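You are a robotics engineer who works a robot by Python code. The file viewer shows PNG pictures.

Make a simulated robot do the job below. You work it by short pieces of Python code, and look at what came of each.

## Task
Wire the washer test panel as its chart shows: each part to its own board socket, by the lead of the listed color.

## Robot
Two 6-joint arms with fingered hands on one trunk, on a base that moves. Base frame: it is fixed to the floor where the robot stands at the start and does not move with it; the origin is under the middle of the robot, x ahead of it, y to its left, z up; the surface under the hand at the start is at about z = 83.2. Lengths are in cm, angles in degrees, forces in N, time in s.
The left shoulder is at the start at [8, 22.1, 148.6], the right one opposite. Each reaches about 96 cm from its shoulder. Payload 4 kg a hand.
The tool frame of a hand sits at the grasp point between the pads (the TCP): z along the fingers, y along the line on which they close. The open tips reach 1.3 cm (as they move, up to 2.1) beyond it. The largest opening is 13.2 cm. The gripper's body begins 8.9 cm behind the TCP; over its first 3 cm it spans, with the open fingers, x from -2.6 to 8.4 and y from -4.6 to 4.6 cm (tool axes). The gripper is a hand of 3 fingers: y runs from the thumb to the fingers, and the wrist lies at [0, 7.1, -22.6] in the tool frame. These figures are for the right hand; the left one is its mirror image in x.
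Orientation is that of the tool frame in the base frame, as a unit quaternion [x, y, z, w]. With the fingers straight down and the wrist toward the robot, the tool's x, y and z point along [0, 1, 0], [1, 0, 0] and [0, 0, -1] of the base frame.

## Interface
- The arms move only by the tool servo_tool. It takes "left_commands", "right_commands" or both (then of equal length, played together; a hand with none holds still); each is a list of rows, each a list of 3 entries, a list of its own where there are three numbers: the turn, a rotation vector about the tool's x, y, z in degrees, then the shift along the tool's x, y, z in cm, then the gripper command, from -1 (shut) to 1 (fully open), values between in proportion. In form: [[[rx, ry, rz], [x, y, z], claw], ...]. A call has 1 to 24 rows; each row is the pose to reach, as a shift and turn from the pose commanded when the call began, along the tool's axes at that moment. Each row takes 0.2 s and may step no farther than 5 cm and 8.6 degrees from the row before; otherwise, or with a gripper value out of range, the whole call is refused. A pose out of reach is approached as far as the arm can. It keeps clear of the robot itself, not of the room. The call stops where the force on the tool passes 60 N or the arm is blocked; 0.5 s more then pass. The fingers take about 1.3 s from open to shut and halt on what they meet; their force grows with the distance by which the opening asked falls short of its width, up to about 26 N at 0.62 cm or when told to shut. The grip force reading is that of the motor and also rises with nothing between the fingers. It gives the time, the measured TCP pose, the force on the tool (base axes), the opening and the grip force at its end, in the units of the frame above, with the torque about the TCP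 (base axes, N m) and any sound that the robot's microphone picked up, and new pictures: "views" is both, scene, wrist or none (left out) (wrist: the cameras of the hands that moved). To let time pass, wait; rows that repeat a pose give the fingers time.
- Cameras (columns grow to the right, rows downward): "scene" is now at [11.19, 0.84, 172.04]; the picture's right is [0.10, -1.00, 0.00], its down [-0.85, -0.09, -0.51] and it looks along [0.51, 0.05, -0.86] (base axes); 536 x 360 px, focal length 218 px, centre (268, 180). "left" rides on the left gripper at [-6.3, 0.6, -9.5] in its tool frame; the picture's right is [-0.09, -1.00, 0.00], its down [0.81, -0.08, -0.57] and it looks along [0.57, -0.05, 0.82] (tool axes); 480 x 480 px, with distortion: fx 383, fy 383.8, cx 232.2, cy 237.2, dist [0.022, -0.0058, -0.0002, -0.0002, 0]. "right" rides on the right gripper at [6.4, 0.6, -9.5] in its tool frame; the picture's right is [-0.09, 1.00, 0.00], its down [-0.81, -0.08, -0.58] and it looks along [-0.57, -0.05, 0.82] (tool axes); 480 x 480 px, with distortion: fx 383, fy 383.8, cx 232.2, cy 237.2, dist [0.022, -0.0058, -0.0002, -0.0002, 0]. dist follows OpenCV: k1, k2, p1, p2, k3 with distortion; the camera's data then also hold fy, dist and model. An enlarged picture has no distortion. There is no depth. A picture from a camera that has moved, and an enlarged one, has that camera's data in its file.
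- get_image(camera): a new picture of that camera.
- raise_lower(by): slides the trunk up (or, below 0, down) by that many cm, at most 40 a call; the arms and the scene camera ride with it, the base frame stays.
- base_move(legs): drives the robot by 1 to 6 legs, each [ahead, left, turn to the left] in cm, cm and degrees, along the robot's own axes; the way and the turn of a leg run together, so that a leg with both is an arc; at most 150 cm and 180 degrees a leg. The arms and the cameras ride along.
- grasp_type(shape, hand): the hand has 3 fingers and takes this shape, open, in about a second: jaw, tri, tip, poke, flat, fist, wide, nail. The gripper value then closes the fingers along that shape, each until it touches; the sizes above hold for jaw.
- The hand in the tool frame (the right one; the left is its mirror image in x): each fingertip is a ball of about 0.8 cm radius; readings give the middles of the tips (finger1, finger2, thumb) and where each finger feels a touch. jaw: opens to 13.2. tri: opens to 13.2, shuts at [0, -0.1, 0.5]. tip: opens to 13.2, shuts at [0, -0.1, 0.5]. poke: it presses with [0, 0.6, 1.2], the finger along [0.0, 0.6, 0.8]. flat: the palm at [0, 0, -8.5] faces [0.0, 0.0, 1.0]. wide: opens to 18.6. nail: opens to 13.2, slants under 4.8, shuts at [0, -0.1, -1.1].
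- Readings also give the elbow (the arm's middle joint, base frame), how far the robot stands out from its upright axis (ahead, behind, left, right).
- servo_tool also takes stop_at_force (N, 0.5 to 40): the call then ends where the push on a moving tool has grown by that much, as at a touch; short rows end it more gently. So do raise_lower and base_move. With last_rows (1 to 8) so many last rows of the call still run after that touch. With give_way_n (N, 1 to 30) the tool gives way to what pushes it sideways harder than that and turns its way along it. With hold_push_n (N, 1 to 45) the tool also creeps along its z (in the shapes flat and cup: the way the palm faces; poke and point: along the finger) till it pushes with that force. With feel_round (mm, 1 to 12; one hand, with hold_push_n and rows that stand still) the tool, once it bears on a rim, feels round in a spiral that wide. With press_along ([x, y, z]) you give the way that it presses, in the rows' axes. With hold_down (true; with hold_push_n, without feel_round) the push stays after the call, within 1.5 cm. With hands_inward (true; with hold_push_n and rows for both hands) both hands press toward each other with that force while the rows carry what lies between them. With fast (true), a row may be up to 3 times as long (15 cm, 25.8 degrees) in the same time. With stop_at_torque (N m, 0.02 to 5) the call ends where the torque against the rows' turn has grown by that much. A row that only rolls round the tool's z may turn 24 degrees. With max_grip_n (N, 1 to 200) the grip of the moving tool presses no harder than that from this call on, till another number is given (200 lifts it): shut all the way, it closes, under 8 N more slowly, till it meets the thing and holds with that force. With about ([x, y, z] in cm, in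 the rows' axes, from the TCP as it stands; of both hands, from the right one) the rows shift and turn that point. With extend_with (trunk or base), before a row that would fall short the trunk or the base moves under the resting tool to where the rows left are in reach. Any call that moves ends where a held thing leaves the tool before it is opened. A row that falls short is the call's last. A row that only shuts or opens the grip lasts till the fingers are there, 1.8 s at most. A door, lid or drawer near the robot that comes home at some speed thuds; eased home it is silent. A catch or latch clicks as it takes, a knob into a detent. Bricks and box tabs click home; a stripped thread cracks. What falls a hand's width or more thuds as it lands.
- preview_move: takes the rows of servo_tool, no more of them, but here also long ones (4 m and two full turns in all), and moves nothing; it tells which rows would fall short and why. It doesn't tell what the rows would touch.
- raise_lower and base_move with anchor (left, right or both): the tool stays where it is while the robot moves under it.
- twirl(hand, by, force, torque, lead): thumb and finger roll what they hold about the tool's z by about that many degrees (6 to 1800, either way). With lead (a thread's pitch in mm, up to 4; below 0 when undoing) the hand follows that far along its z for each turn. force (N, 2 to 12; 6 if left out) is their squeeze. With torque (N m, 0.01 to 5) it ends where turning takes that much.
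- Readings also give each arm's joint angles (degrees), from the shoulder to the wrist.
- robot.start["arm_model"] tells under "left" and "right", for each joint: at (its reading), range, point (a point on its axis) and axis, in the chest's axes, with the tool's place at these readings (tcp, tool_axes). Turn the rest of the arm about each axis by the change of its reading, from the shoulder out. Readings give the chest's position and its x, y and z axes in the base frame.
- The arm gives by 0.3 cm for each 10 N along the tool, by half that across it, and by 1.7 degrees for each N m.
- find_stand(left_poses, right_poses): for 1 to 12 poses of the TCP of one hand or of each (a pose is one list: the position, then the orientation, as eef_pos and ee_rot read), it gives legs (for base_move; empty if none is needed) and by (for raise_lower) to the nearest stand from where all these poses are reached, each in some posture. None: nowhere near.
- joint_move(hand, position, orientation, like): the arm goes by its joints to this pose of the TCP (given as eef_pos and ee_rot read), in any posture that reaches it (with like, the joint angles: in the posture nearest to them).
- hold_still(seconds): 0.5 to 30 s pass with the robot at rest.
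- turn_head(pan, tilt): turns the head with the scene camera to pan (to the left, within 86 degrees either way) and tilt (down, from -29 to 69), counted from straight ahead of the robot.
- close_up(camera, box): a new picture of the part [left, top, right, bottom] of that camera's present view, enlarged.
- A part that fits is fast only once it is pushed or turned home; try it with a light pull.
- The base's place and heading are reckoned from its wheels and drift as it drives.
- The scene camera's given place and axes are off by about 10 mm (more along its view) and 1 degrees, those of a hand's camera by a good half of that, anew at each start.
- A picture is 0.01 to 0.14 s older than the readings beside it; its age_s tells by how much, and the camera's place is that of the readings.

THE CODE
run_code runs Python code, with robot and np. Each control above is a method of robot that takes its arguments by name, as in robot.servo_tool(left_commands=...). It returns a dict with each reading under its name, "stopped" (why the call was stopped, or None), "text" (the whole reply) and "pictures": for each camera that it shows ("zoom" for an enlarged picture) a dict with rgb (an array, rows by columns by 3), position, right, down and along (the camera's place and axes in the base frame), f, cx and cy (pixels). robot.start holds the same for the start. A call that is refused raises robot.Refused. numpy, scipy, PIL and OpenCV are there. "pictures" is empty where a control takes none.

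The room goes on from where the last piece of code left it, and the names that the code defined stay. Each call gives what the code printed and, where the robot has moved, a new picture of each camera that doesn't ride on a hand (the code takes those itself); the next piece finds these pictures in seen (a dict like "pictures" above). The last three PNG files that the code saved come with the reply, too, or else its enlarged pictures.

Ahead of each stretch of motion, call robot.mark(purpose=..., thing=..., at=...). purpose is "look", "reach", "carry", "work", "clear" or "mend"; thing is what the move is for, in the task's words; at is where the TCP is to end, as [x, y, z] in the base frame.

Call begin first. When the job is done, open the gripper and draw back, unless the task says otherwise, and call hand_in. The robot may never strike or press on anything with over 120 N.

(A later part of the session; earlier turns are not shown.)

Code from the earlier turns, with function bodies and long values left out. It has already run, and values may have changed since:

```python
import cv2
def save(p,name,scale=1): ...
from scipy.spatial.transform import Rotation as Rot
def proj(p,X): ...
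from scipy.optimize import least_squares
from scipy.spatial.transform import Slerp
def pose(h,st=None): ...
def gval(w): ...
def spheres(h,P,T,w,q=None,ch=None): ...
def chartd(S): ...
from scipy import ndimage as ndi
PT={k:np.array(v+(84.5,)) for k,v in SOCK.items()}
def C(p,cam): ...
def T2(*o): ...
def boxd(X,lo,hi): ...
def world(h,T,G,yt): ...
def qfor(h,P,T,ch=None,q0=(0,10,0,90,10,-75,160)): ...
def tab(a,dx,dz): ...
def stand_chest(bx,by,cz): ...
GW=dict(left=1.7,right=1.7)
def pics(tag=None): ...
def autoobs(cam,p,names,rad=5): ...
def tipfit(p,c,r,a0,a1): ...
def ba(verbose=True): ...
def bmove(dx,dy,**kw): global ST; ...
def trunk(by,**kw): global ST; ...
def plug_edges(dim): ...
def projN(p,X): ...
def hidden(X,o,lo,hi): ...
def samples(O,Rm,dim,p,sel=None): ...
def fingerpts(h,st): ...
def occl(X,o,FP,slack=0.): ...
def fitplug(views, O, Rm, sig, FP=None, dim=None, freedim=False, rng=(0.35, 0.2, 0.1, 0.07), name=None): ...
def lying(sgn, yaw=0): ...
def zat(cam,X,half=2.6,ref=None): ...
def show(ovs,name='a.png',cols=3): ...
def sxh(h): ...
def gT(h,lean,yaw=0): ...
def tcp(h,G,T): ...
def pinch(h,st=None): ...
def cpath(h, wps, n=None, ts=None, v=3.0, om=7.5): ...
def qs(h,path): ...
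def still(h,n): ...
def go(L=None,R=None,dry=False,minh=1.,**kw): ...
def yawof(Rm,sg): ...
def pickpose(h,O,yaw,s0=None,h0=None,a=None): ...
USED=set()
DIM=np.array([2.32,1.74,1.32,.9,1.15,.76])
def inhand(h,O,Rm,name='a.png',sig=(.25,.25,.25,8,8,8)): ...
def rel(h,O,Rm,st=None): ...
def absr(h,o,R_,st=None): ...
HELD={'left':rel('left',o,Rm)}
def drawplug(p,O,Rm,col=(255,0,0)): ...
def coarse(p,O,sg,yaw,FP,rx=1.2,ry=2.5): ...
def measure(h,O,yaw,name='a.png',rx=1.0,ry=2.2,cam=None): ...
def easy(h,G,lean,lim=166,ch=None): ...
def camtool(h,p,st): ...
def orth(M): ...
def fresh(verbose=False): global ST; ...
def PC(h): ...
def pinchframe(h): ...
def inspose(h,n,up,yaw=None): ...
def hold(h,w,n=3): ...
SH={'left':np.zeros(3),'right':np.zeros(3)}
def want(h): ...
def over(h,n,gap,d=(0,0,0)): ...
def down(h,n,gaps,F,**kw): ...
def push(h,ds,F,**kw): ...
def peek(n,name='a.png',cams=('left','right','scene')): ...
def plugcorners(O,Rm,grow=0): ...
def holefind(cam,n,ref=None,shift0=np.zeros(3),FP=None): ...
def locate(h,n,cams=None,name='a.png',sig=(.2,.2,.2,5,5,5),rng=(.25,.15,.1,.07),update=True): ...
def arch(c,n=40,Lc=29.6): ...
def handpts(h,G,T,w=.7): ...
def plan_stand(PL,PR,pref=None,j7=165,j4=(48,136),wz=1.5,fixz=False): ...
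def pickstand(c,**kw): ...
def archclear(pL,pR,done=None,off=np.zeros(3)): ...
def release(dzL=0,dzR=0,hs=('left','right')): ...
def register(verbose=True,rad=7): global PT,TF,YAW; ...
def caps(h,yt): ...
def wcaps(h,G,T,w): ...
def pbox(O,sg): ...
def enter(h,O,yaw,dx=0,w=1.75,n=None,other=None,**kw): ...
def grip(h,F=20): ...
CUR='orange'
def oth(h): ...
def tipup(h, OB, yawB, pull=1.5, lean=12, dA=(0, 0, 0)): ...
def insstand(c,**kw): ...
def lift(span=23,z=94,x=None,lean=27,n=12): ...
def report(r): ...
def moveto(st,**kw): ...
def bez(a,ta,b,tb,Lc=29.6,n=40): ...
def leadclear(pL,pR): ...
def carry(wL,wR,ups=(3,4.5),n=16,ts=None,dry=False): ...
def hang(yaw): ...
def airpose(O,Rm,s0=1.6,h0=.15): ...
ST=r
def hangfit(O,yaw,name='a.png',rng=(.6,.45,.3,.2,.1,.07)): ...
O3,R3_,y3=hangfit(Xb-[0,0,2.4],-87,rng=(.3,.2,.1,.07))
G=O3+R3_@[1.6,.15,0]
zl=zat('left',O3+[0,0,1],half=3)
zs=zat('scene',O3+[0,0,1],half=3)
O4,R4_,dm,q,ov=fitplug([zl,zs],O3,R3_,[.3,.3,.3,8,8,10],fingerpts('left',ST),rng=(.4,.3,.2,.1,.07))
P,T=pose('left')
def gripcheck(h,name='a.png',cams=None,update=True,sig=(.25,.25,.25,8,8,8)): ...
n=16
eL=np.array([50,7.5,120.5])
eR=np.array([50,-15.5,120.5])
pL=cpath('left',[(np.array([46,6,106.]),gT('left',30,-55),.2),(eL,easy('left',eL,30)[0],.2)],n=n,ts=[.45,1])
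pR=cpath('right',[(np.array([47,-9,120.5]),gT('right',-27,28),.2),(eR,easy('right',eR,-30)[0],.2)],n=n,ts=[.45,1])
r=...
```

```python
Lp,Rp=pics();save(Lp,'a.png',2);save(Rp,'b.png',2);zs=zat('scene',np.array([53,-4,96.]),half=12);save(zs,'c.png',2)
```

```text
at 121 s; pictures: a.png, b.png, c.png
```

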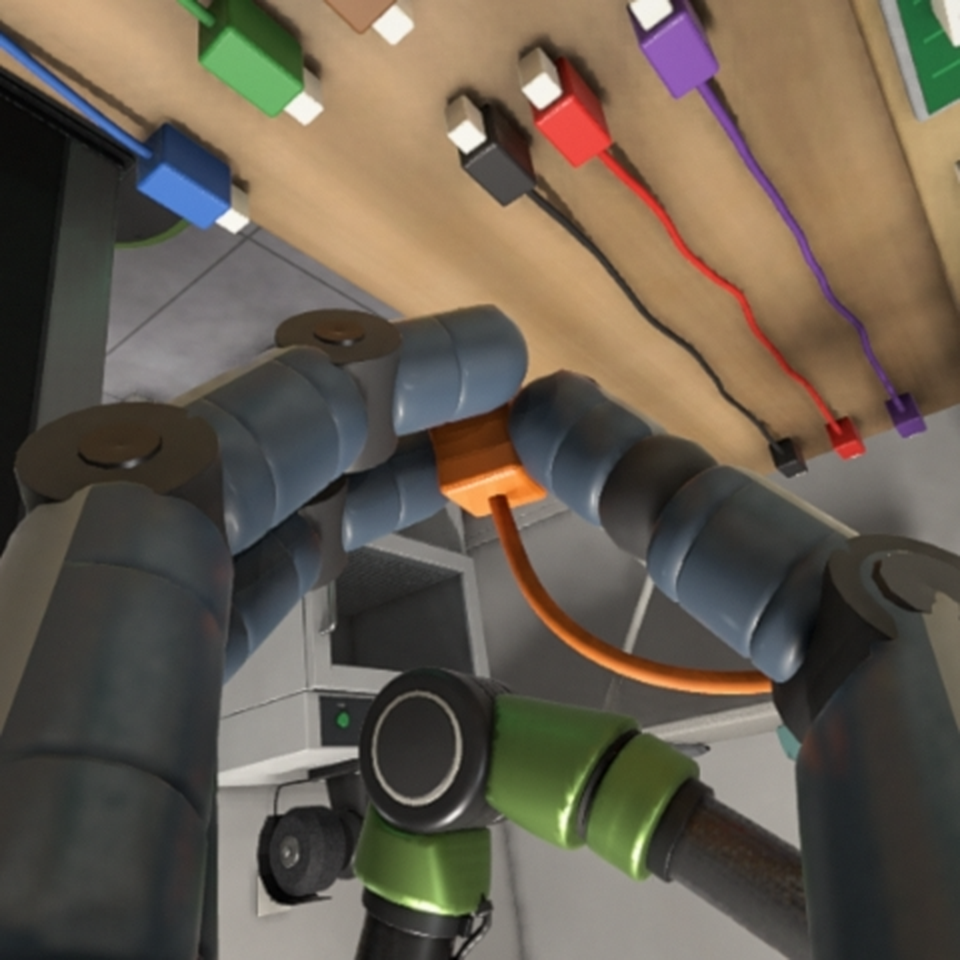

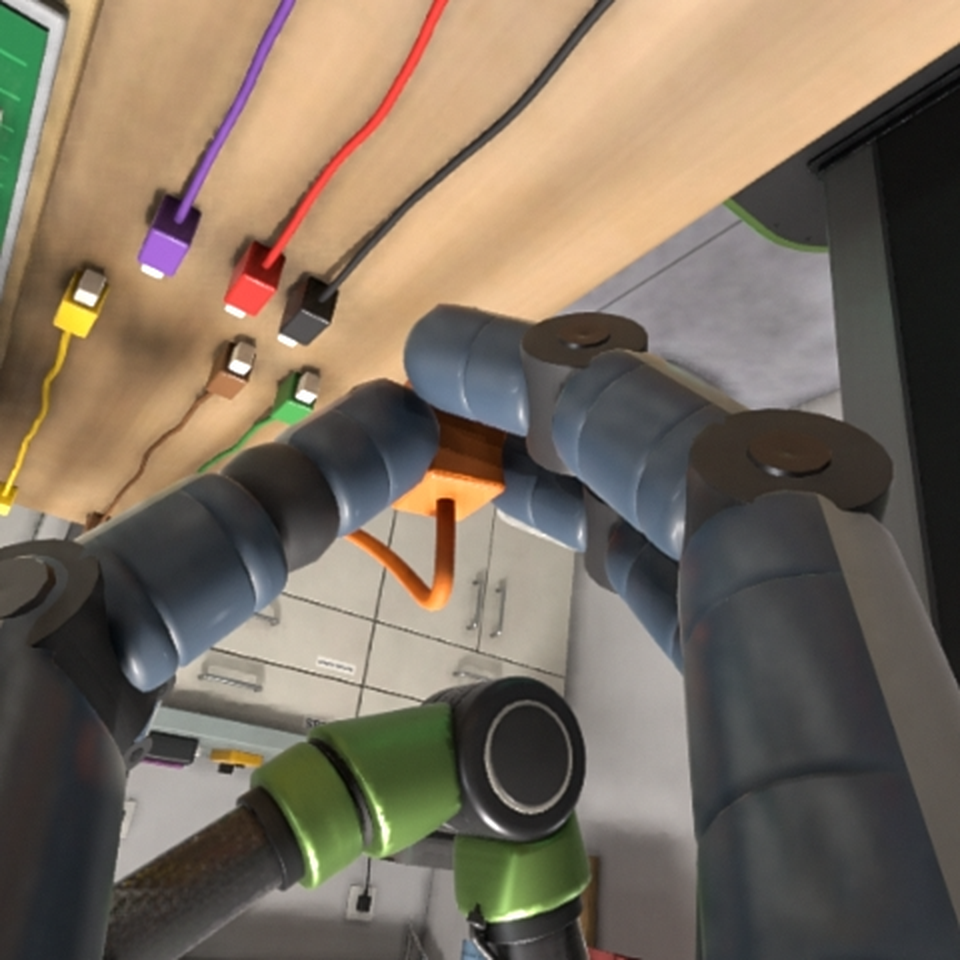

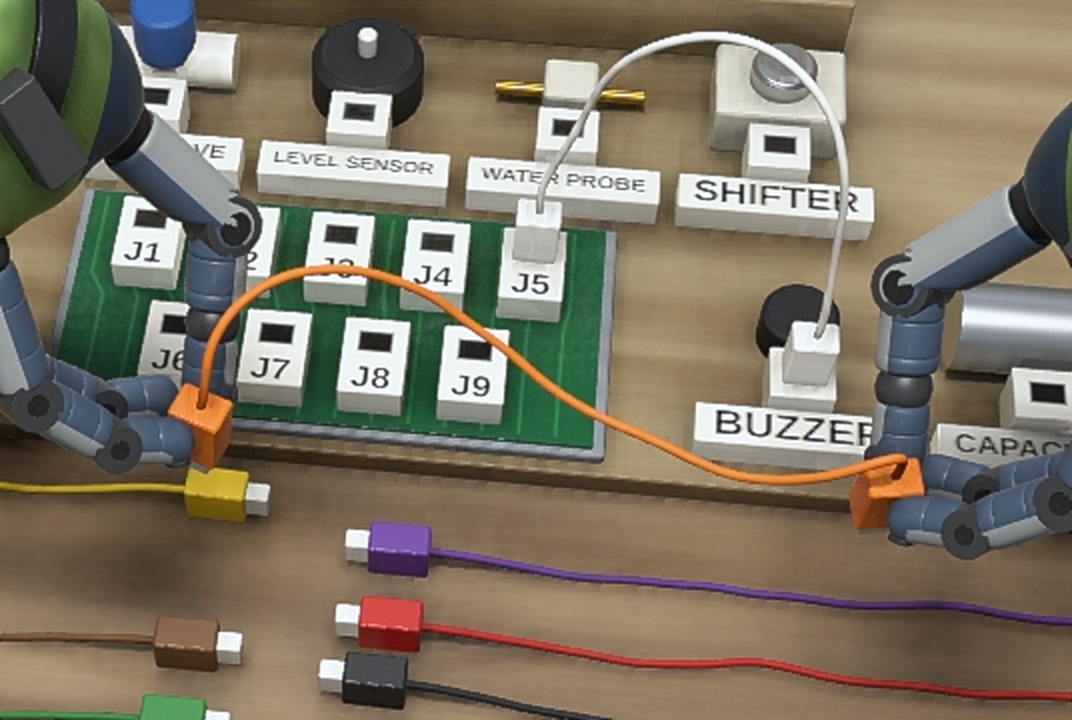

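```python
for h in('left','right'): gripcheck(h,name=None,cams=(h,),sig=(.15,.15,.15,5,5,5))
carry([(56,6,103),(66.5,5,102)],[(57,-17,104),(71,-16,103.5)],ts=[.3,.62,1],n=18)
locate('left','J3');locate('right','shifter',name='b.png');save(zat('scene',np.array([69,-4,90.]),half=12),'c.png',2)
```

```text
left [ 1. 24.] turn [-1.8  8.4  1.1] tips [[0.84, 2.05, -0.61], [1.7, 0.58, 1.26], [1.74, 0.46, -1.37]] a 55.4
right [ 0.94 18.  ] turn [-2.  -1.2  0.5] tips [[0.75, 1.81, 0.63], [1.78, 0.47, -1.3], [1.68, 0.47, 1.25]] a 57.9
arches [('left', (np.float64(7.5), 'white', 17)), ('right', (np.float64(6.0), 'white', 6))]
lead 12wh 11wh 10wh 9wh 8wh 7wh 6wh 5wh 6wh 8wh 9wh 9wh 9wh 9wh 9wh 8wh 6wh 5wh
n=18 hands 17.4 chart 4.6 span 21.1-24.1 | left step [2.5 3.2] J4 75..108 J6>-105 J7<166 | right step [3.  4.5] J4 52..109 J6>-106 J7<166 
None {'left': (0.81, 10.5, [0.0, -0.3, -0.4]), 'right': (0.71, 11.1, [-0.6, 0.6, 0.3])} []
left:J3 [-0.44 -0.1   0.14] 0.92 right: no hole scene:J3 [-0.02 -0.02 -0.02] 0.86
left J3 tip - hole [-0.14 -0.13  2.05] tilt [-0.8 -2.3  4.1] vs expected [-0.01  0.17  0.03] [  0.86 173.  ]
right:shifter [-0.49 -0.02  0.11] 0.95 left:shifter [-0.42 -0.07  0.07] 0.93 scene:shifter [-0.06  0.01 -0.05] 0.86
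right shifter tip - hole [0.37 0.11 3.97] tilt [  5.4 -16.   -7.6] vs expected [0.23 0.03 0.03] [ 0.71 78.  ]
at 125 s; pictures: scene, a.png, b.png, c.png
```

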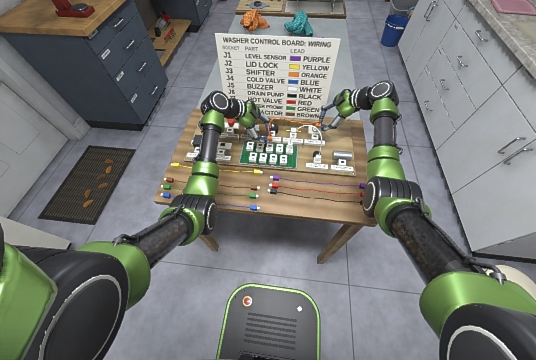

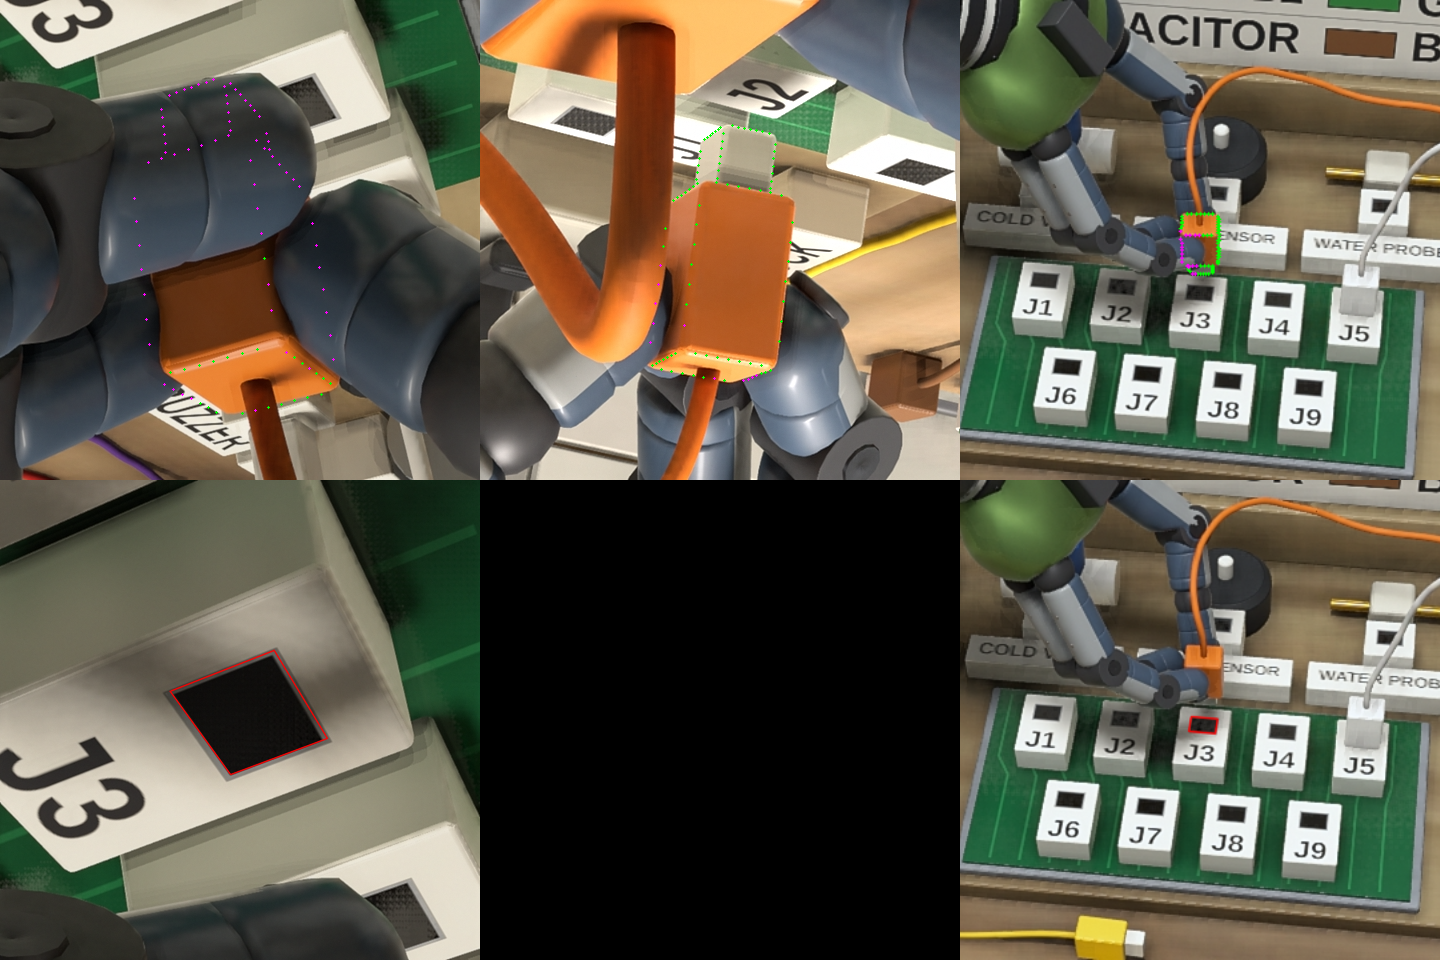

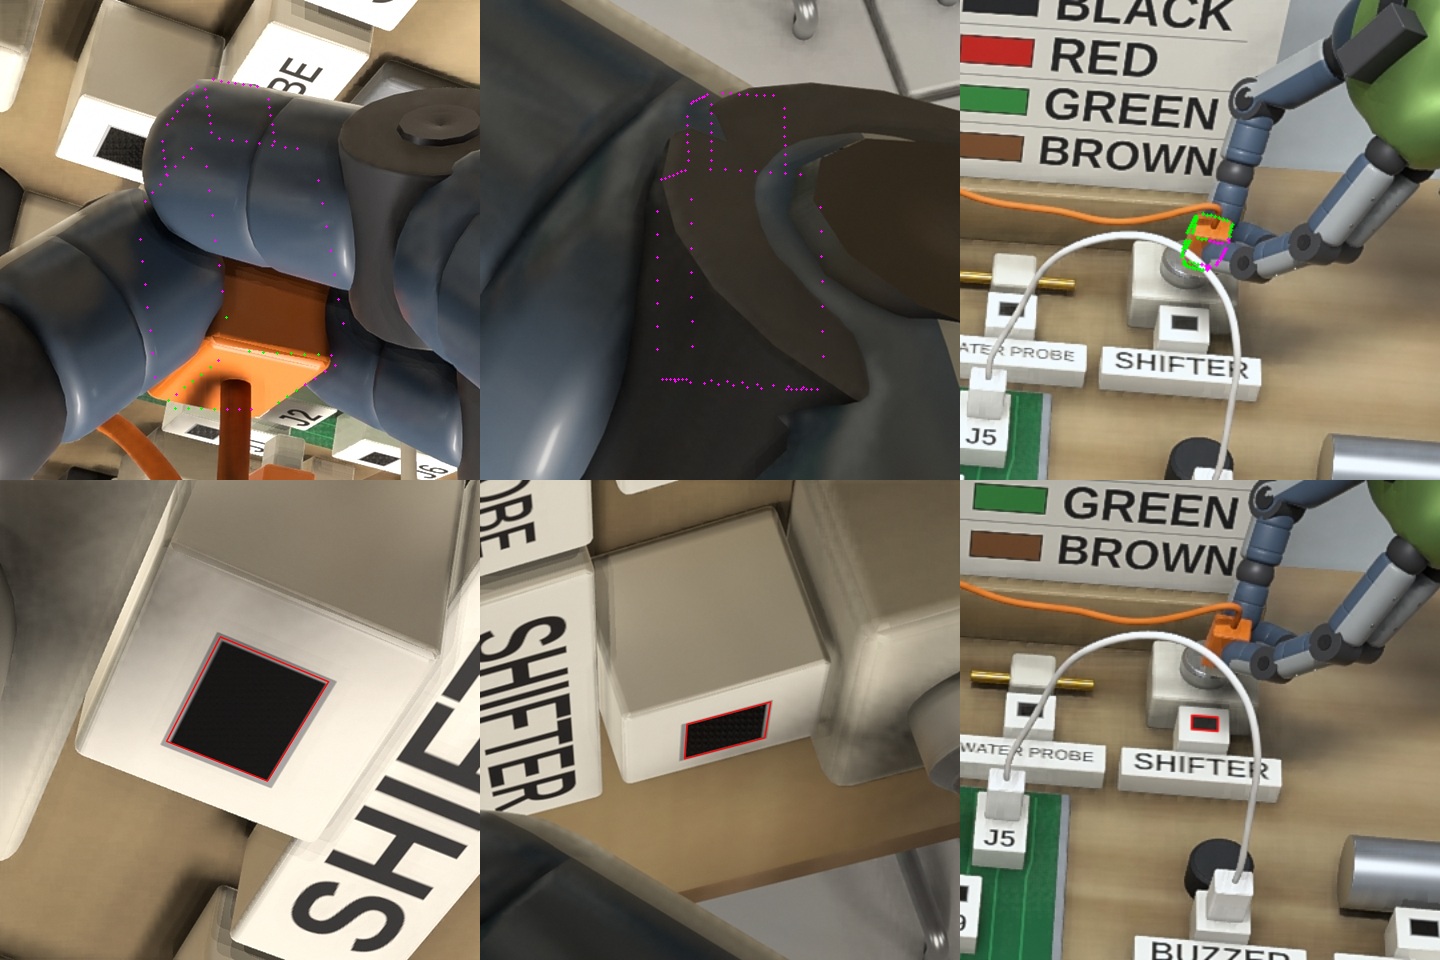

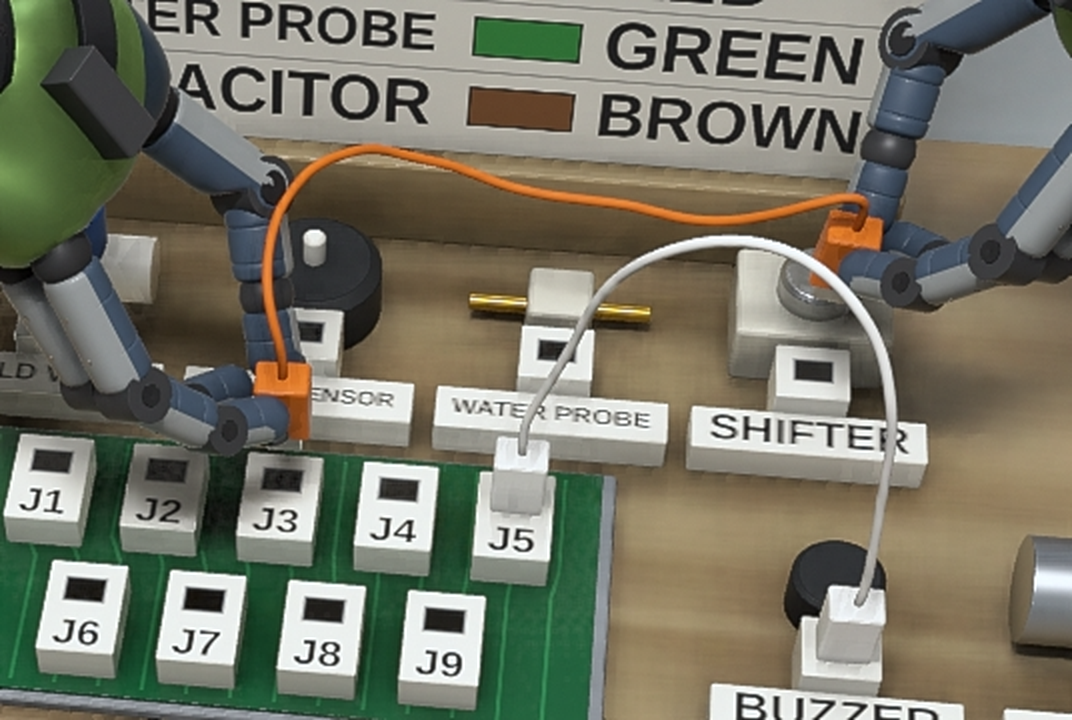

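```python
def align(h,n,gap=.55,F=19,n_=4,name='a.png',**kw):
    G,T=over(h,n,gap);robot.mark(purpose='carry',thing=f'{CUR} plug to {n}',at=tcp(h,G,T).tolist())
    k=max(n_,int(np.ceil(np.degrees(np.linalg.norm(Rot.from_matrix(T@pose(h)[1].T).as_rotvec()))/6)),int(np.ceil(np.linalg.norm(G-pinch(h))/1.2)))
    r=go(**{h[0].upper():cpath(h,[(G,T,.2)],n=k)},max_grip_n=F,quiet=True);fresh();report(r)
    return locate(h,n,name=name,**kw)
locate('left','J3',name='b.png')
align('left','J3');
```

```text
left:J3 [-0.44 -0.11  0.12] 0.92 right: no hole scene:J3 [-0.02 -0.02 -0.02] 0.86
left J3 tip - hole [-0.13 -0.13  2.1 ] tilt [-1.  -2.6  4.4] vs expected [0.   0.01 0.06] [  0.86 169.  ]
None {'left': (0.67, 18.8, [-0.8, 0.0, -0.3]), 'right': (0.71, 10.6, [0.1, -0.3, -0.8])} []
left:J3 [-0.31 -0.19  0.16] 0.92 right: no hole scene:J2 [ 0. -0.  0.] 0.84
left J3 tip - hole [-0.01  0.15  0.78] tilt [-0.  -4.8  4.6] vs expected [0.05 0.14 0.02] [  0.77 158.  ]
at 127 s; pictures: scene, b.png, a.png
```

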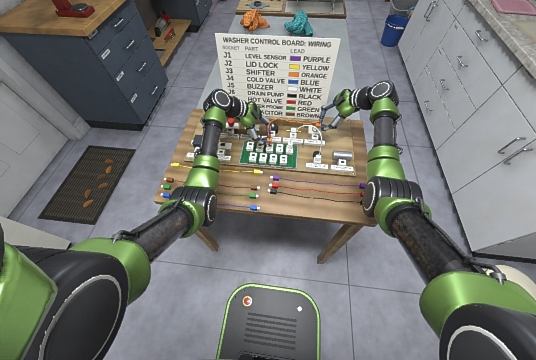

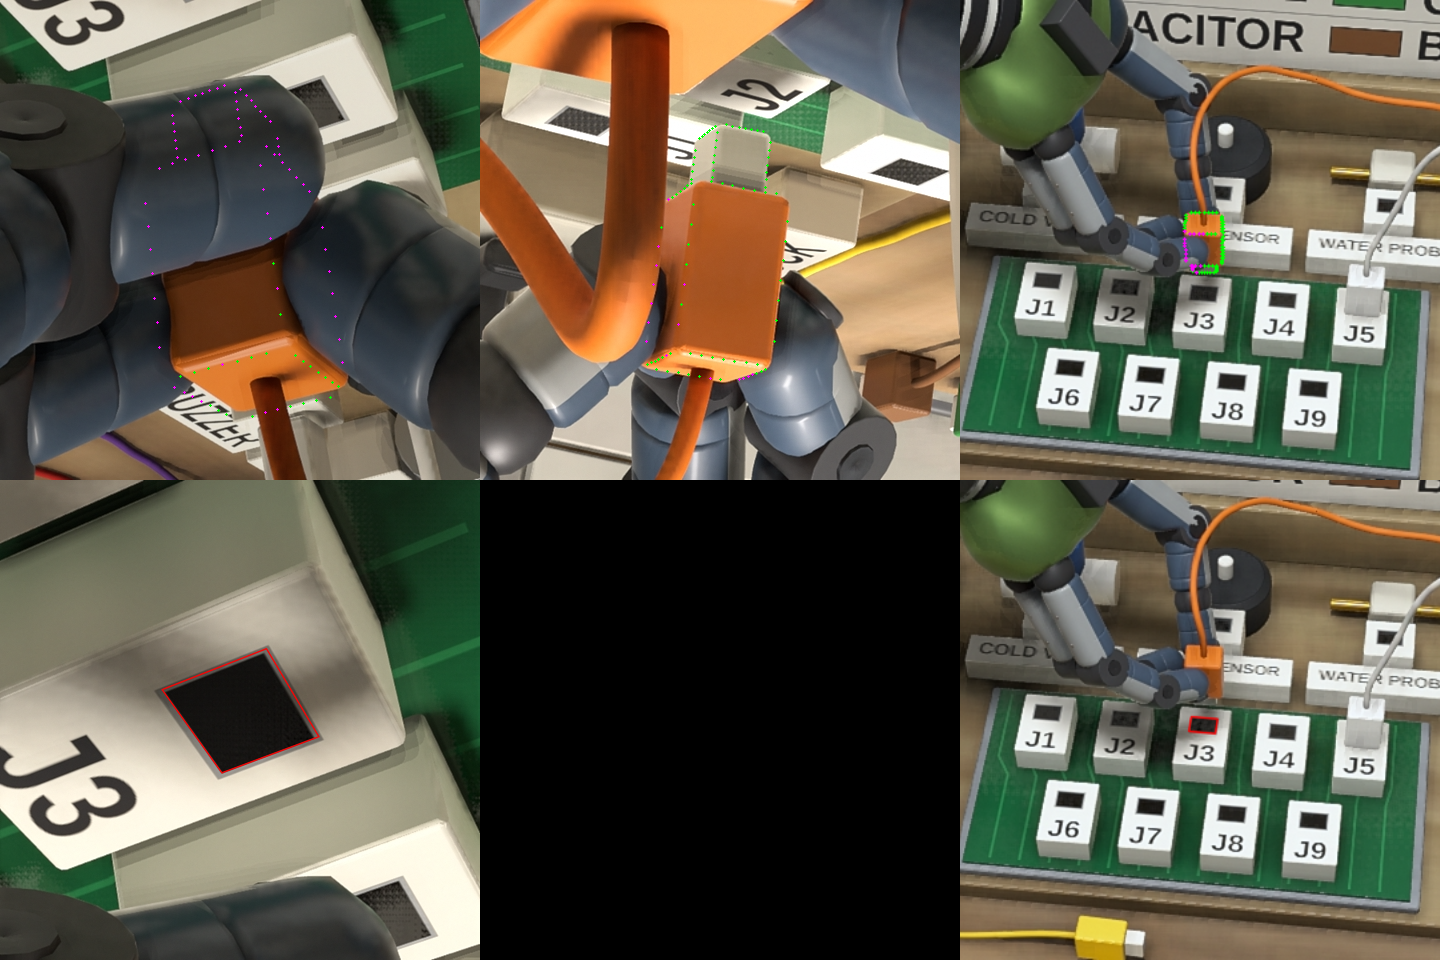

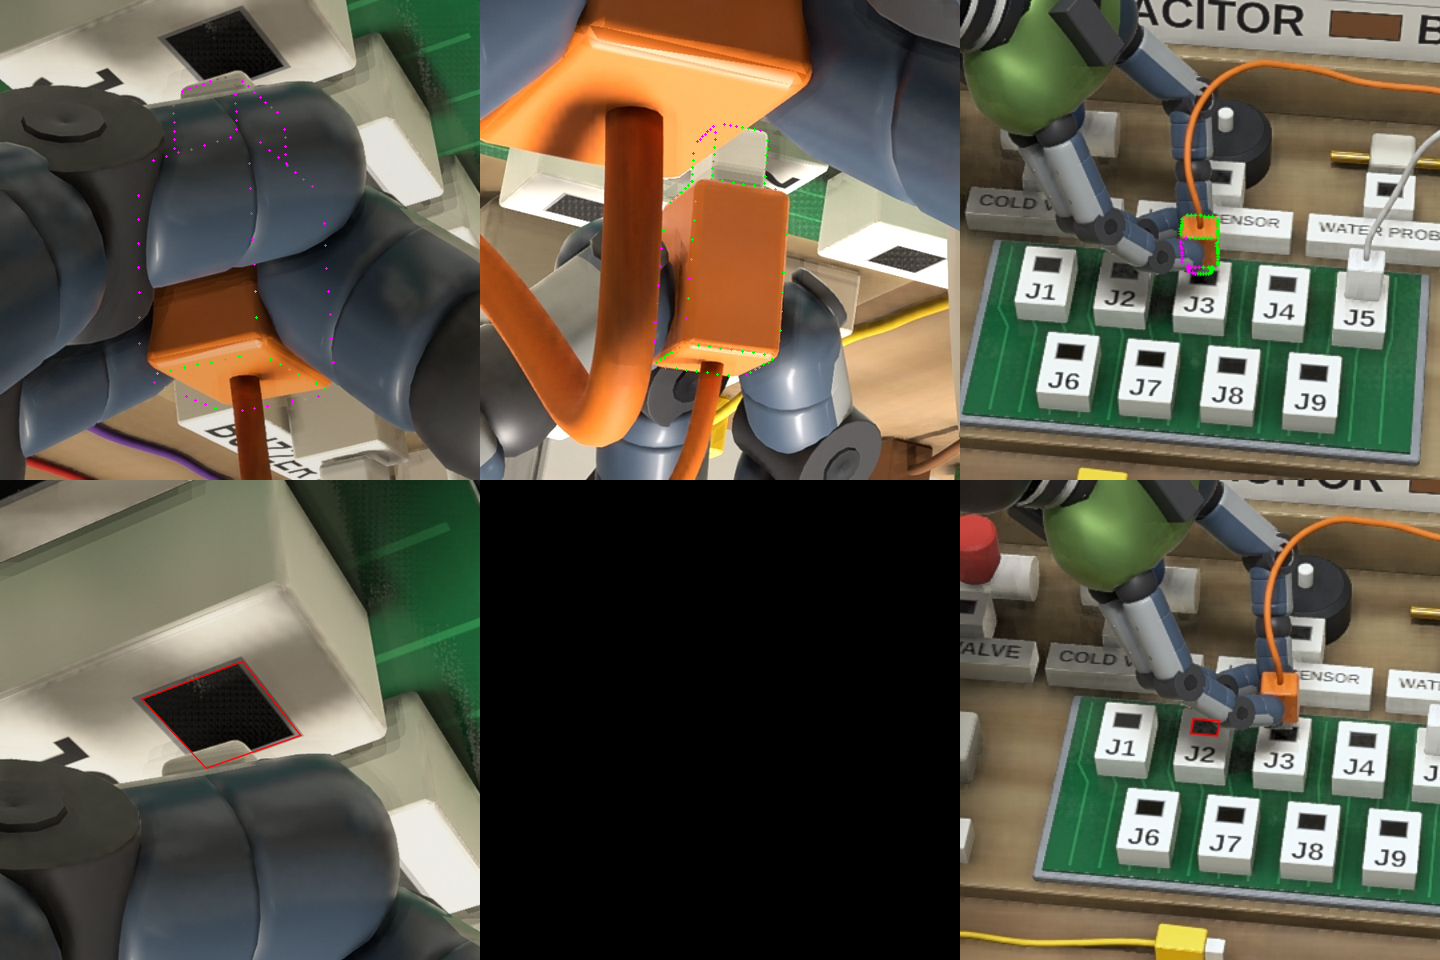

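```python
def fitplug(views,O,Rm,sig,FP=None,rng=(.35,.2,.1,.07),vs=None,slack=-.07):
    dim=DIM;O0=np.array(O,float);R0_=Rm.copy();nv=len(views);vs=[1e-4]*nv if vs is None else vs;sig=np.r_[sig,np.repeat(vs,2)];x=np.zeros(len(sig))
    st=lambda x:(O0+x[:3],Rot.from_rotvec(np.radians(x[3:6])).as_matrix()@R0_)
    sh=lambda x,i:views[i]['right']*x[6+2*i]+views[i]['down']*x[7+2*i]
    ims=[cv2.GaussianBlur(np.sqrt(np.asarray(p['rgb']).astype(np.float32))*16,(0,0),1.0) for p in views]
    for rg in rng:
        data=[]
        for i,(p,im) in enumerate(zip(views,ims)):
            O,Rm=st(x);X,D,sel=samples(O,Rm,dim,p);Xl=(X-O)@Rm;X=X+sh(x,i);uv=projN(p,X);t=projN(p,X+.02*D)-uv;t/=np.linalg.norm(t,axis=1)[:,None];nr=np.c_[-t[:,1],t[:,0]]
            ppc=p['f']/np.linalg.norm(O-p['position']);rs=np.arange(-rg*ppc-1,rg*ppc+1.01,.5)
            xs=uv[:,0,None]+nr[:,0,None]*rs;ys=uv[:,1,None]+nr[:,1,None]*rs
            v=np.stack([ndi.map_coordinates(im[...,c],[ys,xs],order=1,mode='nearest') for c in range(3)],-1)
            g=np.linalg.norm(np.gradient(v,axis=1),axis=2)*2;gw=g*np.exp(-.5*(rs/(rg*ppc*1.2+1))**2);k=gw.argmax(1);gm=g[np.arange(len(k)),k]
            w=np.clip(gm/5,0,1)*np.array([1 if s else .55 for _,_,s in sel])*(~occl(X,p['position'],FP,slack))*(k>0)*(k<len(rs)-1)
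            w*=(uv[:,0]>2)&(uv[:,1]>2)&(uv[:,0]<im.shape[1]-3)&(uv[:,1]<im.shape[0]-3)
            if ppc<30: w*=.6
            data.append((p,Xl,uv+nr*rs[k][:,None],nr,w,ppc))
        def f(y):
            xx=y*sig;O,Rm=st(xx)
            return np.r_[np.concatenate([w*((projN(p,Xl@Rm.T+O+sh(xx,i))-tg)*nr).sum(1)/ppc/.03 for i,(p,Xl,tg,nr,w,ppc) in enumerate(data)]),np.tile(y/2,4)]
        s=least_squares(f,x/sig,loss='cauchy',f_scale=1.2,max_nfev=20);x=s.x*sig
    O,Rm=st(x);r=s.fun[:-4*len(sig)];w=np.concatenate([d[4] for d in data]);q=(float(np.mean(np.abs(r[w>.3]/w[w>.3])<1.5)),int((w>.3).sum()));ov=[]
    for i,(p,Xl,tg,nr,w,ppc) in enumerate(data):
        im=np.asarray(p['rgb']).astype('uint8').copy()
        for a,ww in zip(projN(p,Xl@Rm.T+O+sh(x,i)),w): cv2.circle(im,(int(round(a[0])),int(round(a[1]))),1,(0,255,0) if ww>.3 else (255,0,255),-1)
        ov.append(im)
    global VOFF;VOFF=x[6:]
    return O,Rm,dim,q,ov
def locate(h,n,cams=None,name='a.png',sig=(.25,.25,.25,5,5,5),rng=(.3,.2,.12,.08,.07),update=True):
    cams=cams or (h,oth(h),'scene');O,Rm=absr(h,*HELD[h]);V=[];ims=[];txt=[];vs=[]
    FP=np.vstack([fingerpts(k,ST) for k in('left','right')]);SHc={}
    for cam in cams:
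        ref=robot.get_image(camera=cam)['pictures'][cam];f=None;q=C(ref,cam);s0=SH.get(cam,np.zeros(3))
        cand=[n]+sorted([k for k in PT if k!=n and k not in USED and np.linalg.norm(PT[k]-PT[n])<13],key=lambda k:np.linalg.norm(PT[k]-PT[n]))
        for nn in cand:
            uv=proj(q,PT[nn]-s0);H,W=ref['rgb'].shape[:2]
            if not(12<uv[0]<W-12 and 12<uv[1]<H-12) or (PT[nn]-q['position'])@q['along']<0: continue
            f=holefind(cam,nn,ref,s0,FP)
            if f is not None and f[1]>.74: break
            f=None
        if f is not None: SHc[cam]=f[0];ims.append(f[2]);txt.append(f'{cam}:{nn} {np.round(f[0],2)} {f[1]:.2f}');vs.append(.015 if nn==n or cam=='scene' else .04)
        else: SHc[cam]=s0;ims.append(np.zeros((480,480,3),'uint8'));txt.append(f'{cam}: no hole');vs.append(.25)
        if cam!='scene': SH[cam]=SHc[cam]
        z=dict(zat(cam,O+Rm[:,0]*.7+(0 if cam==h else SH[h]-SHc[cam]),ref=ref));z['position']=z['position']+SHc[cam];V.append(z)
    FP=np.vstack([fingerpts(k,ST)+np.r_[SH[k],0] for k in('left','right')]);O=O+SH[h]
    keep=[i for i,z in enumerate(V) if i==0 or (~occl(samples(O,Rm,DIM,z)[0],z['position'],FP,.1)).mean()>.25]
    o,R_,dm,q,ov=fitplug([V[i] for i in keep],O,Rm,sig,FP,rng=rng,vs=[vs[i] for i in keep]);ov=[ov[keep.index(i)] if i in keep else V[i]['rgb'].astype('uint8') for i in range(len(V))]
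    if name: show(ov+ims,name,cols=len(cams))
    print(' '.join(txt));tip=o-R_[:,0]*.9
    print(h,n,'tip - hole',tip-PT[n],'tilt',np.degrees(Rot.from_matrix(R_@want(h).T).as_rotvec()).round(1),'vs expected',o-O,np.round(q,2),'voff',VOFF)
    if update: HELD[h]=rel(h,o-SH[h],R_)
    return o,R_,q
locate('left','J3');
```

```text
left:J3 [-0.31 -0.19  0.15] 0.92 right:J6 [-0.43 -0.02  0.05] 0.88 scene:J2 [ 0. -0.  0.] 0.84
left J3 tip - hole [0.05 0.11 0.68] tilt [-0.6 -4.5  4.8] vs expected [ 0.06 -0.03 -0.09] [  0.87 185.  ] voff [ 0.01 -0.   -0.01  0.04 -0.01  0.  ]
at 127 s; pictures: a.png
```

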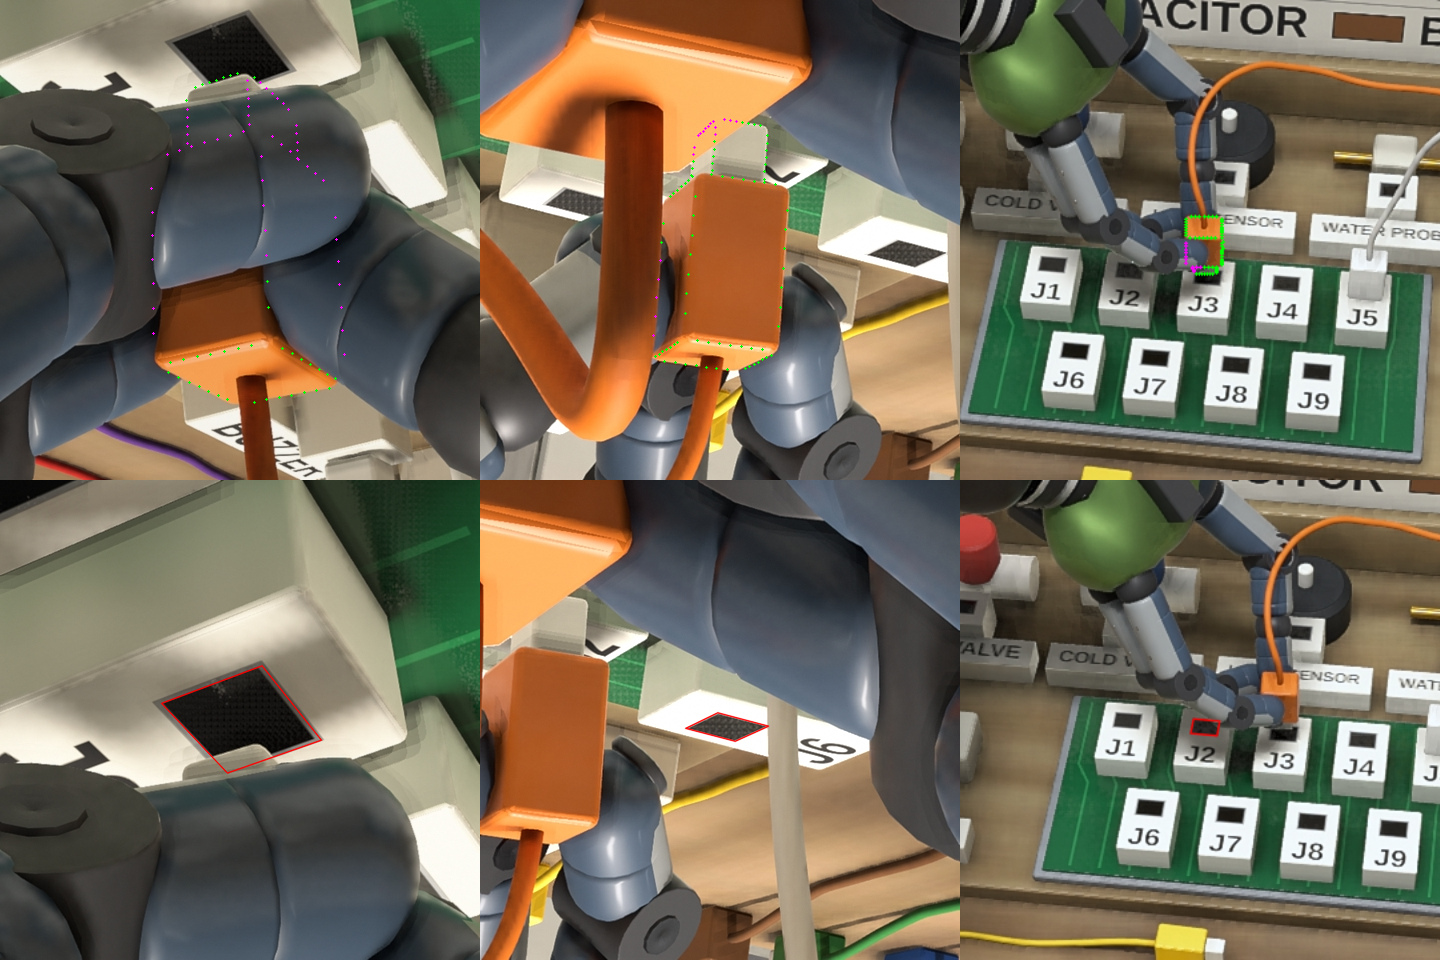

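```python
def stroke(h,n,F=20,deep=-1.6,grip=None):
    robot.mark(purpose='work',thing=f'{CUR} plug into {n}',at=tcp(h,*over(h,n,-.9)).tolist())
    path=[]
    for g in [.4,.2,0,-.25,-.55,-.85,-1.15,(deep-1.15)/2,deep]:
        G,T=over(h,n,g);path.append((tcp(h,G,T),T,gval(GW[h])))
    kw=dict(max_grip_n=grip) if grip else {}
    r=go(**{h[0].upper():path},stop_at_force=F,quiet=True,**kw);fresh();report(r)
    O,Rm=absr(h,*HELD[h]);print('shoulder over socket (by the hand)',O+SH[h]-PT[n],[l for l in r['text'].split('\n') if l.startswith(h+'_touch')]);ok='snap' in r['text']
    if ok: USED.add(n)
    return ok
ok=stroke('left','J3');peek('J3')
```

```text
n=9 hands 17.5 chart 4.5 span 21.2-21.6 | left step [0.4 6.6] J4 55..59 J6>-78 J7<155 
None {'left': (0.7, 19.0, [-3.4, 0.1, 12.4]), 'right': (0.71, 10.7, [0.4, -0.1, 0.0])} ['heard: snap']
shoulder over socket (by the hand) [ 0.2   0.02 -0.13] ['left_touch: [-, [0.86, 1.16, 0.49], [0.14, -0.05, 0.2]]']
at 129 s; pictures: scene, a.png
```

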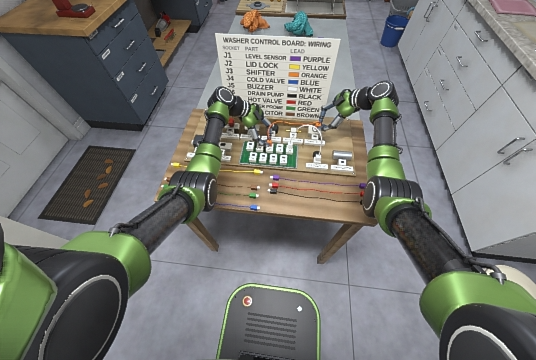

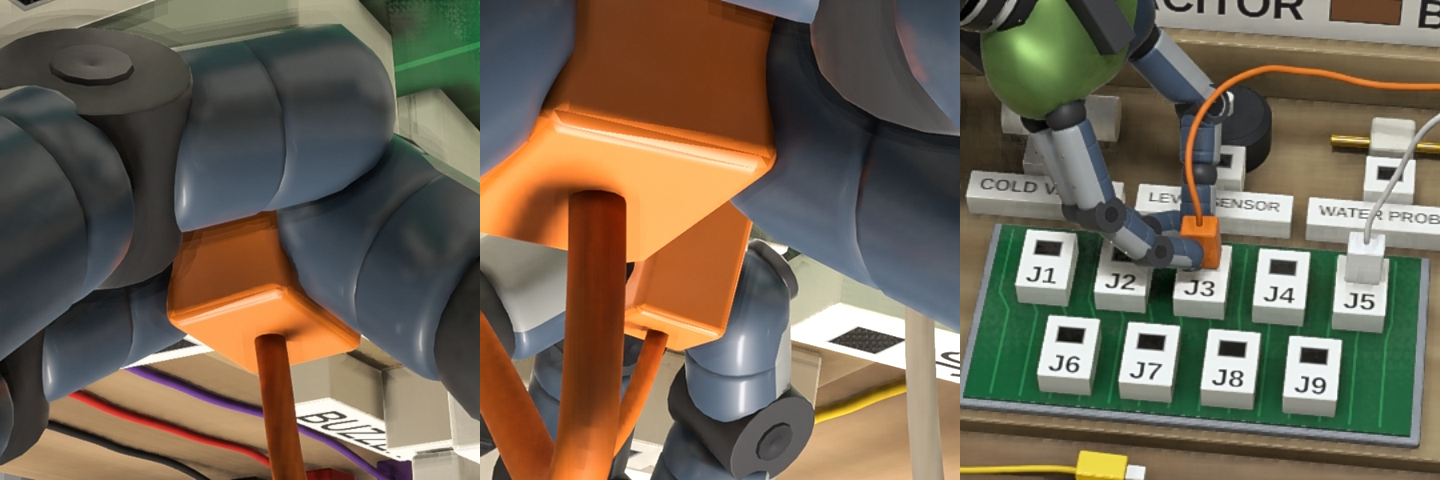

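```python
def letgo(h,up=(0,2,7),n=5,w=1.9,go_now=True):
    sg=1 if h=='left' else -1;P,T=pose(h);F=np.array(ST[h+'_contact_force']);c=np.array([F[0]*.03,F[1]*.03,F[2]*.06]);g=P+T@PC(h)
    path=[(P+c*.8,T,gval(.8)),(P+c+[0,0,.2],T,gval(1.5)),(P+c+[0,0,.35],T,gval(1.5)),(P+c+[0,0,.5],T,gval(1.6)),(P+c+[0,sg*.2,1.2],T,gval(1.7))]
    e=g+np.array(up)*[1,sg,1];Te,y=easy(h,e,sg*33);a=g+[0,sg*.2,1.2];sl=Slerp([0,1],Rot.from_matrix([T,Te]))
    for i in range(1,n+1):
        s=i/n;Ti=sl(s*s).as_matrix();path.append((tcp(h,a+(e-a)*np.array([s*s,s,s]),Ti)+c,Ti,gval(w)))
    HELD.pop(h,None)
    if not go_now: return path
    robot.mark(purpose='clear',thing=f'{CUR} plug',at=tcp(h,e,Te).tolist())
    r=go(**{h[0].upper():path},quiet=True);fresh();report(r)
letgo('left')
HELD['right']=(np.array([0.09,0.3,1.95]),HELD['right'][1]) if 0 else HELD['right']
O,Rm=absr('right',*HELD['right']);G,T=inspose('right','shifter',0);print(np.degrees(Rot.from_matrix(Rm@want('right').T).as_rotvec()))
HELD['right']=rel('right',O,want('right'))
locate('right','shifter',sig=(.3,.3,.3,7,7,7),rng=(.45,.3,.2,.12,.08,.07));
```

```text
n=10 hands 17.0 chart 4.6 span 21.2-23.0 | left step [1.2 4.3] J4 55..80 J6>-79 J7<165 
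None {'left': (1.86, 0.0, [-0.6, -0.4, 0.7]), 'right': (0.71, 10.9, [0.8, 0.6, 0.7])} []
[  5.38 -16.04  -7.61]
right:shifter [-0.51  0.01  0.1 ] 0.95 left:shifter [-0.43 -0.12 -0.02] 0.92 scene:shifter [-0.05  0.   -0.05] 0.87
right shifter tip - hole [0.5  0.1  3.95] tilt [  6.2 -12.8 -15. ] vs expected [ 0.15 -0.04  0.04] [  0.69 105.  ] voff [ 0.01 -0.    0.   -0.01]
at 132 s; pictures: scene, a.png
```

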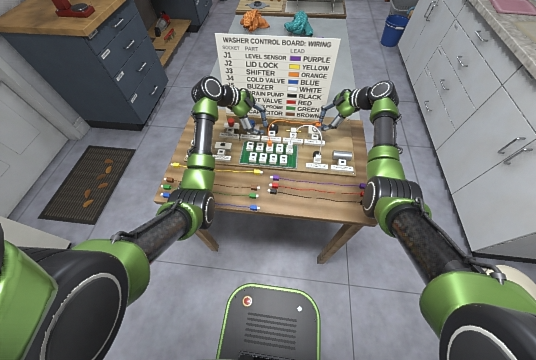

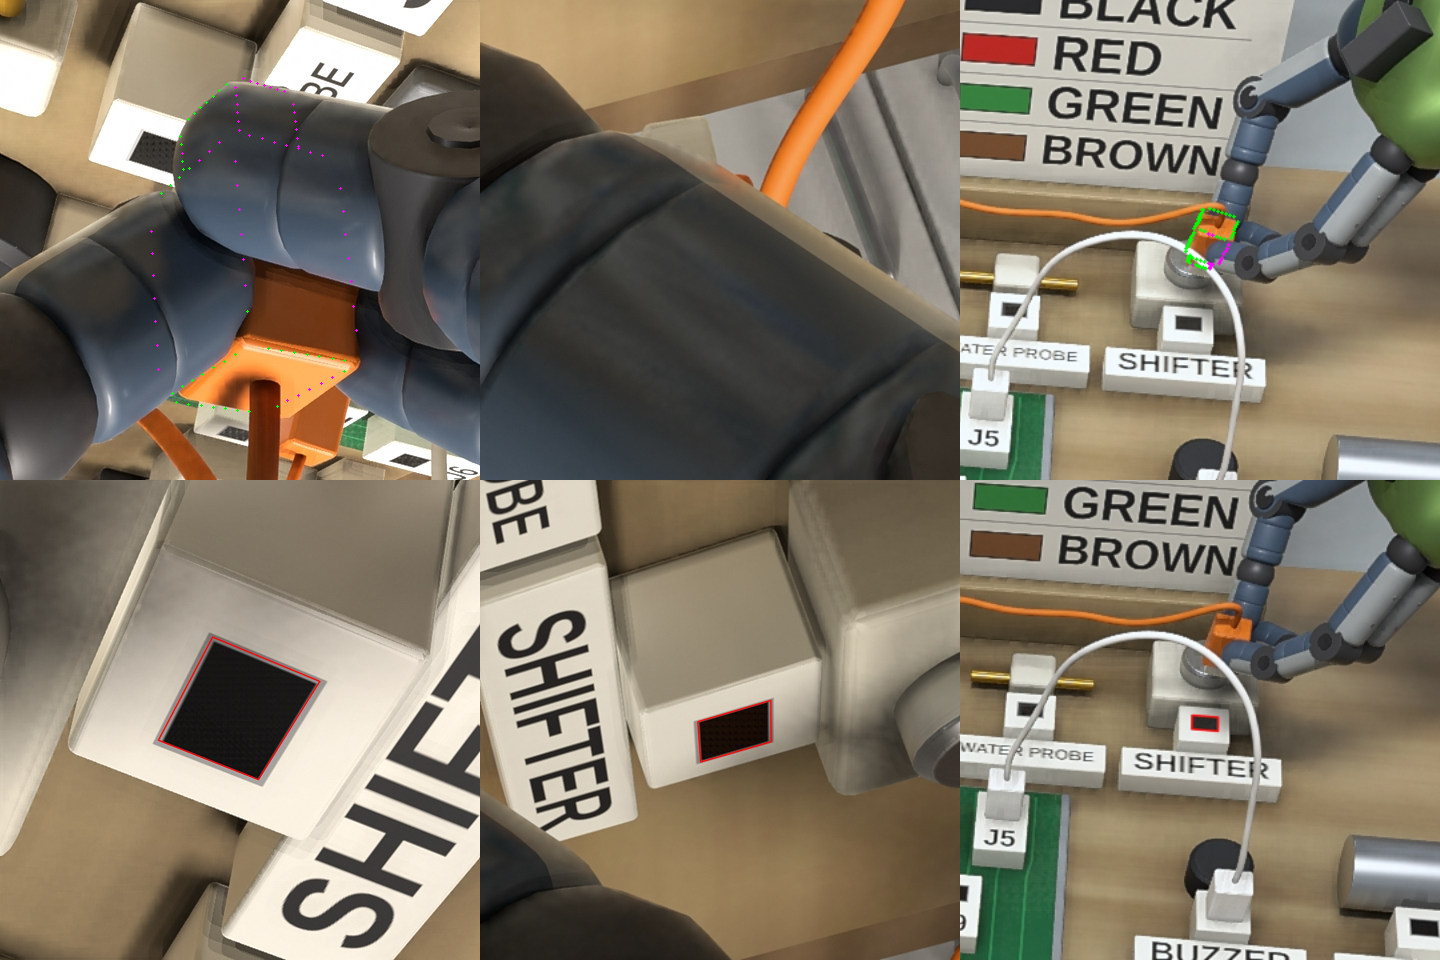

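```python
O,Rm=absr('right',*HELD['right']);Rn=Rot.from_rotvec(np.radians([2,-6,-6])).as_matrix()@want('right')
HELD['right']=rel('right',pinch('right')-Rn@[1.7,.45,0],Rn)
align('right','shifter',gap=.9,sig=(.3,.3,.3,7,7,7),rng=(.4,.3,.2,.12,.08,.07));
```

```text
n=4 hands 19.2 chart 2.1 span 23.1-23.5 | right step [0.7 2.2] J4 20..47 J6>-68 J7<150 NOT OK
Traceback (most recent call last):
  File "code77", line 4, in <module>
    align('right','shifter',gap=.9,sig=(.3,.3,.3,7,7,7),rng=(.4,.3,.2,.12,.08,.07));
    ~~~~~^^^^^^^^^^^^^^^^^^^^^^^^^^^^^^^^^^^^^^^^^^^^^^^^^^^^^^^^^^^^^^^^^^^^^^^^^^
  File "code73", line 5, in align
    r=go(**{h[0].upper():cpath(h,[(G,T,.2)],n=k)},max_grip_n=F,quiet=True);fresh();report(r)
  File "code28", line 40, in go
    if not ok: raise RuntimeError('path refused')
               ^^^^^^^^^^^^^^^^^^^^^^^^^^^^^^^^^^
RuntimeError: path refused
at 132 s; pictures: none, as the robot has not moved
```

```python
b=ST['robot x, y, heading']
for dx,cz in((0,128),(0,125),(3,130.8),(4,130.8)):
    G,T=over('right','shifter',-1.6);print(dx,cz,np.round(qfor('right',tcp('right',G,T),T,stand_chest(b[0]+dx,b[1],cz))[0]),np.round(qfor('left',*pose('left'),stand_chest(b[0]+dx,b[1],cz))[0]))
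print(shifter_clear:=chartd(spheres('right',tcp('right',G,T),T,.7)))
```

```text
0 128 [  4.  60.   0.  22.  56. -66. 140.] [  4.  35.   0.  82.  46. -79. 168.]
0 125 [  4.  57.   0.  33.  53. -71. 147.] [  4.  37.   0.  84.  46. -82. 170.]
3 130.8 [  4.  49.   0.  40.  53. -70. 145.] [  4.  29.   0.  88.  46. -79. 167.]
4 130.8 [  4.  46.   0.  45.  53. -72. 148.] [  4.  28.   0.  90.  46. -80. 168.]
1.5278690834801067
at 132 s; pictures: none, as the robot has not moved
```

```python
robot.mark(purpose='carry',thing='orange plug to shifter',at=tcp('right',*over('right','shifter',.9)).tolist())
r=bmove(4,0,anchor='both');fresh();report(r);register()
align('right','shifter',gap=.9,sig=(.3,.3,.3,7,7,7),rng=(.4,.3,.2,.12,.08,.07));
```

```text
base [2.25, -2.16, -1.3] None
None {'left': (1.86, 0.0, [0.9, 0.1, 0.1]), 'right': (0.71, 11.1, [0.7, 0.4, 0.6])} []
register [-0.12 -0.43 -0.51] ['J4', 'J6', 'J7', 'J8', 'J9', 'cap', 'hot', 'level', 'lid', 'shifter', 'water'] res 0.012 0.14
None {'left': (1.86, 0.1, [0.5, 0.7, 0.7]), 'right': (0.64, 19.1, [0.3, -0.4, 0.7])} []
right:shifter [-0.46  0.1   0.2 ] 0.91 left:shifter [-0.43 -0.19  0.12] 0.89 scene:water [-0.02  0.02 -0.02] 0.76
right shifter tip - hole [-0.16 -0.03  0.74] tilt [ 2.5  0.3 -1.2] vs expected [-0.29 -0.04  0.  ] [  0.9 161. ] voff [ 0.01 -0.    0.   -0.   -0.   -0.  ]
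at 135 s; pictures: scene, a.png
```

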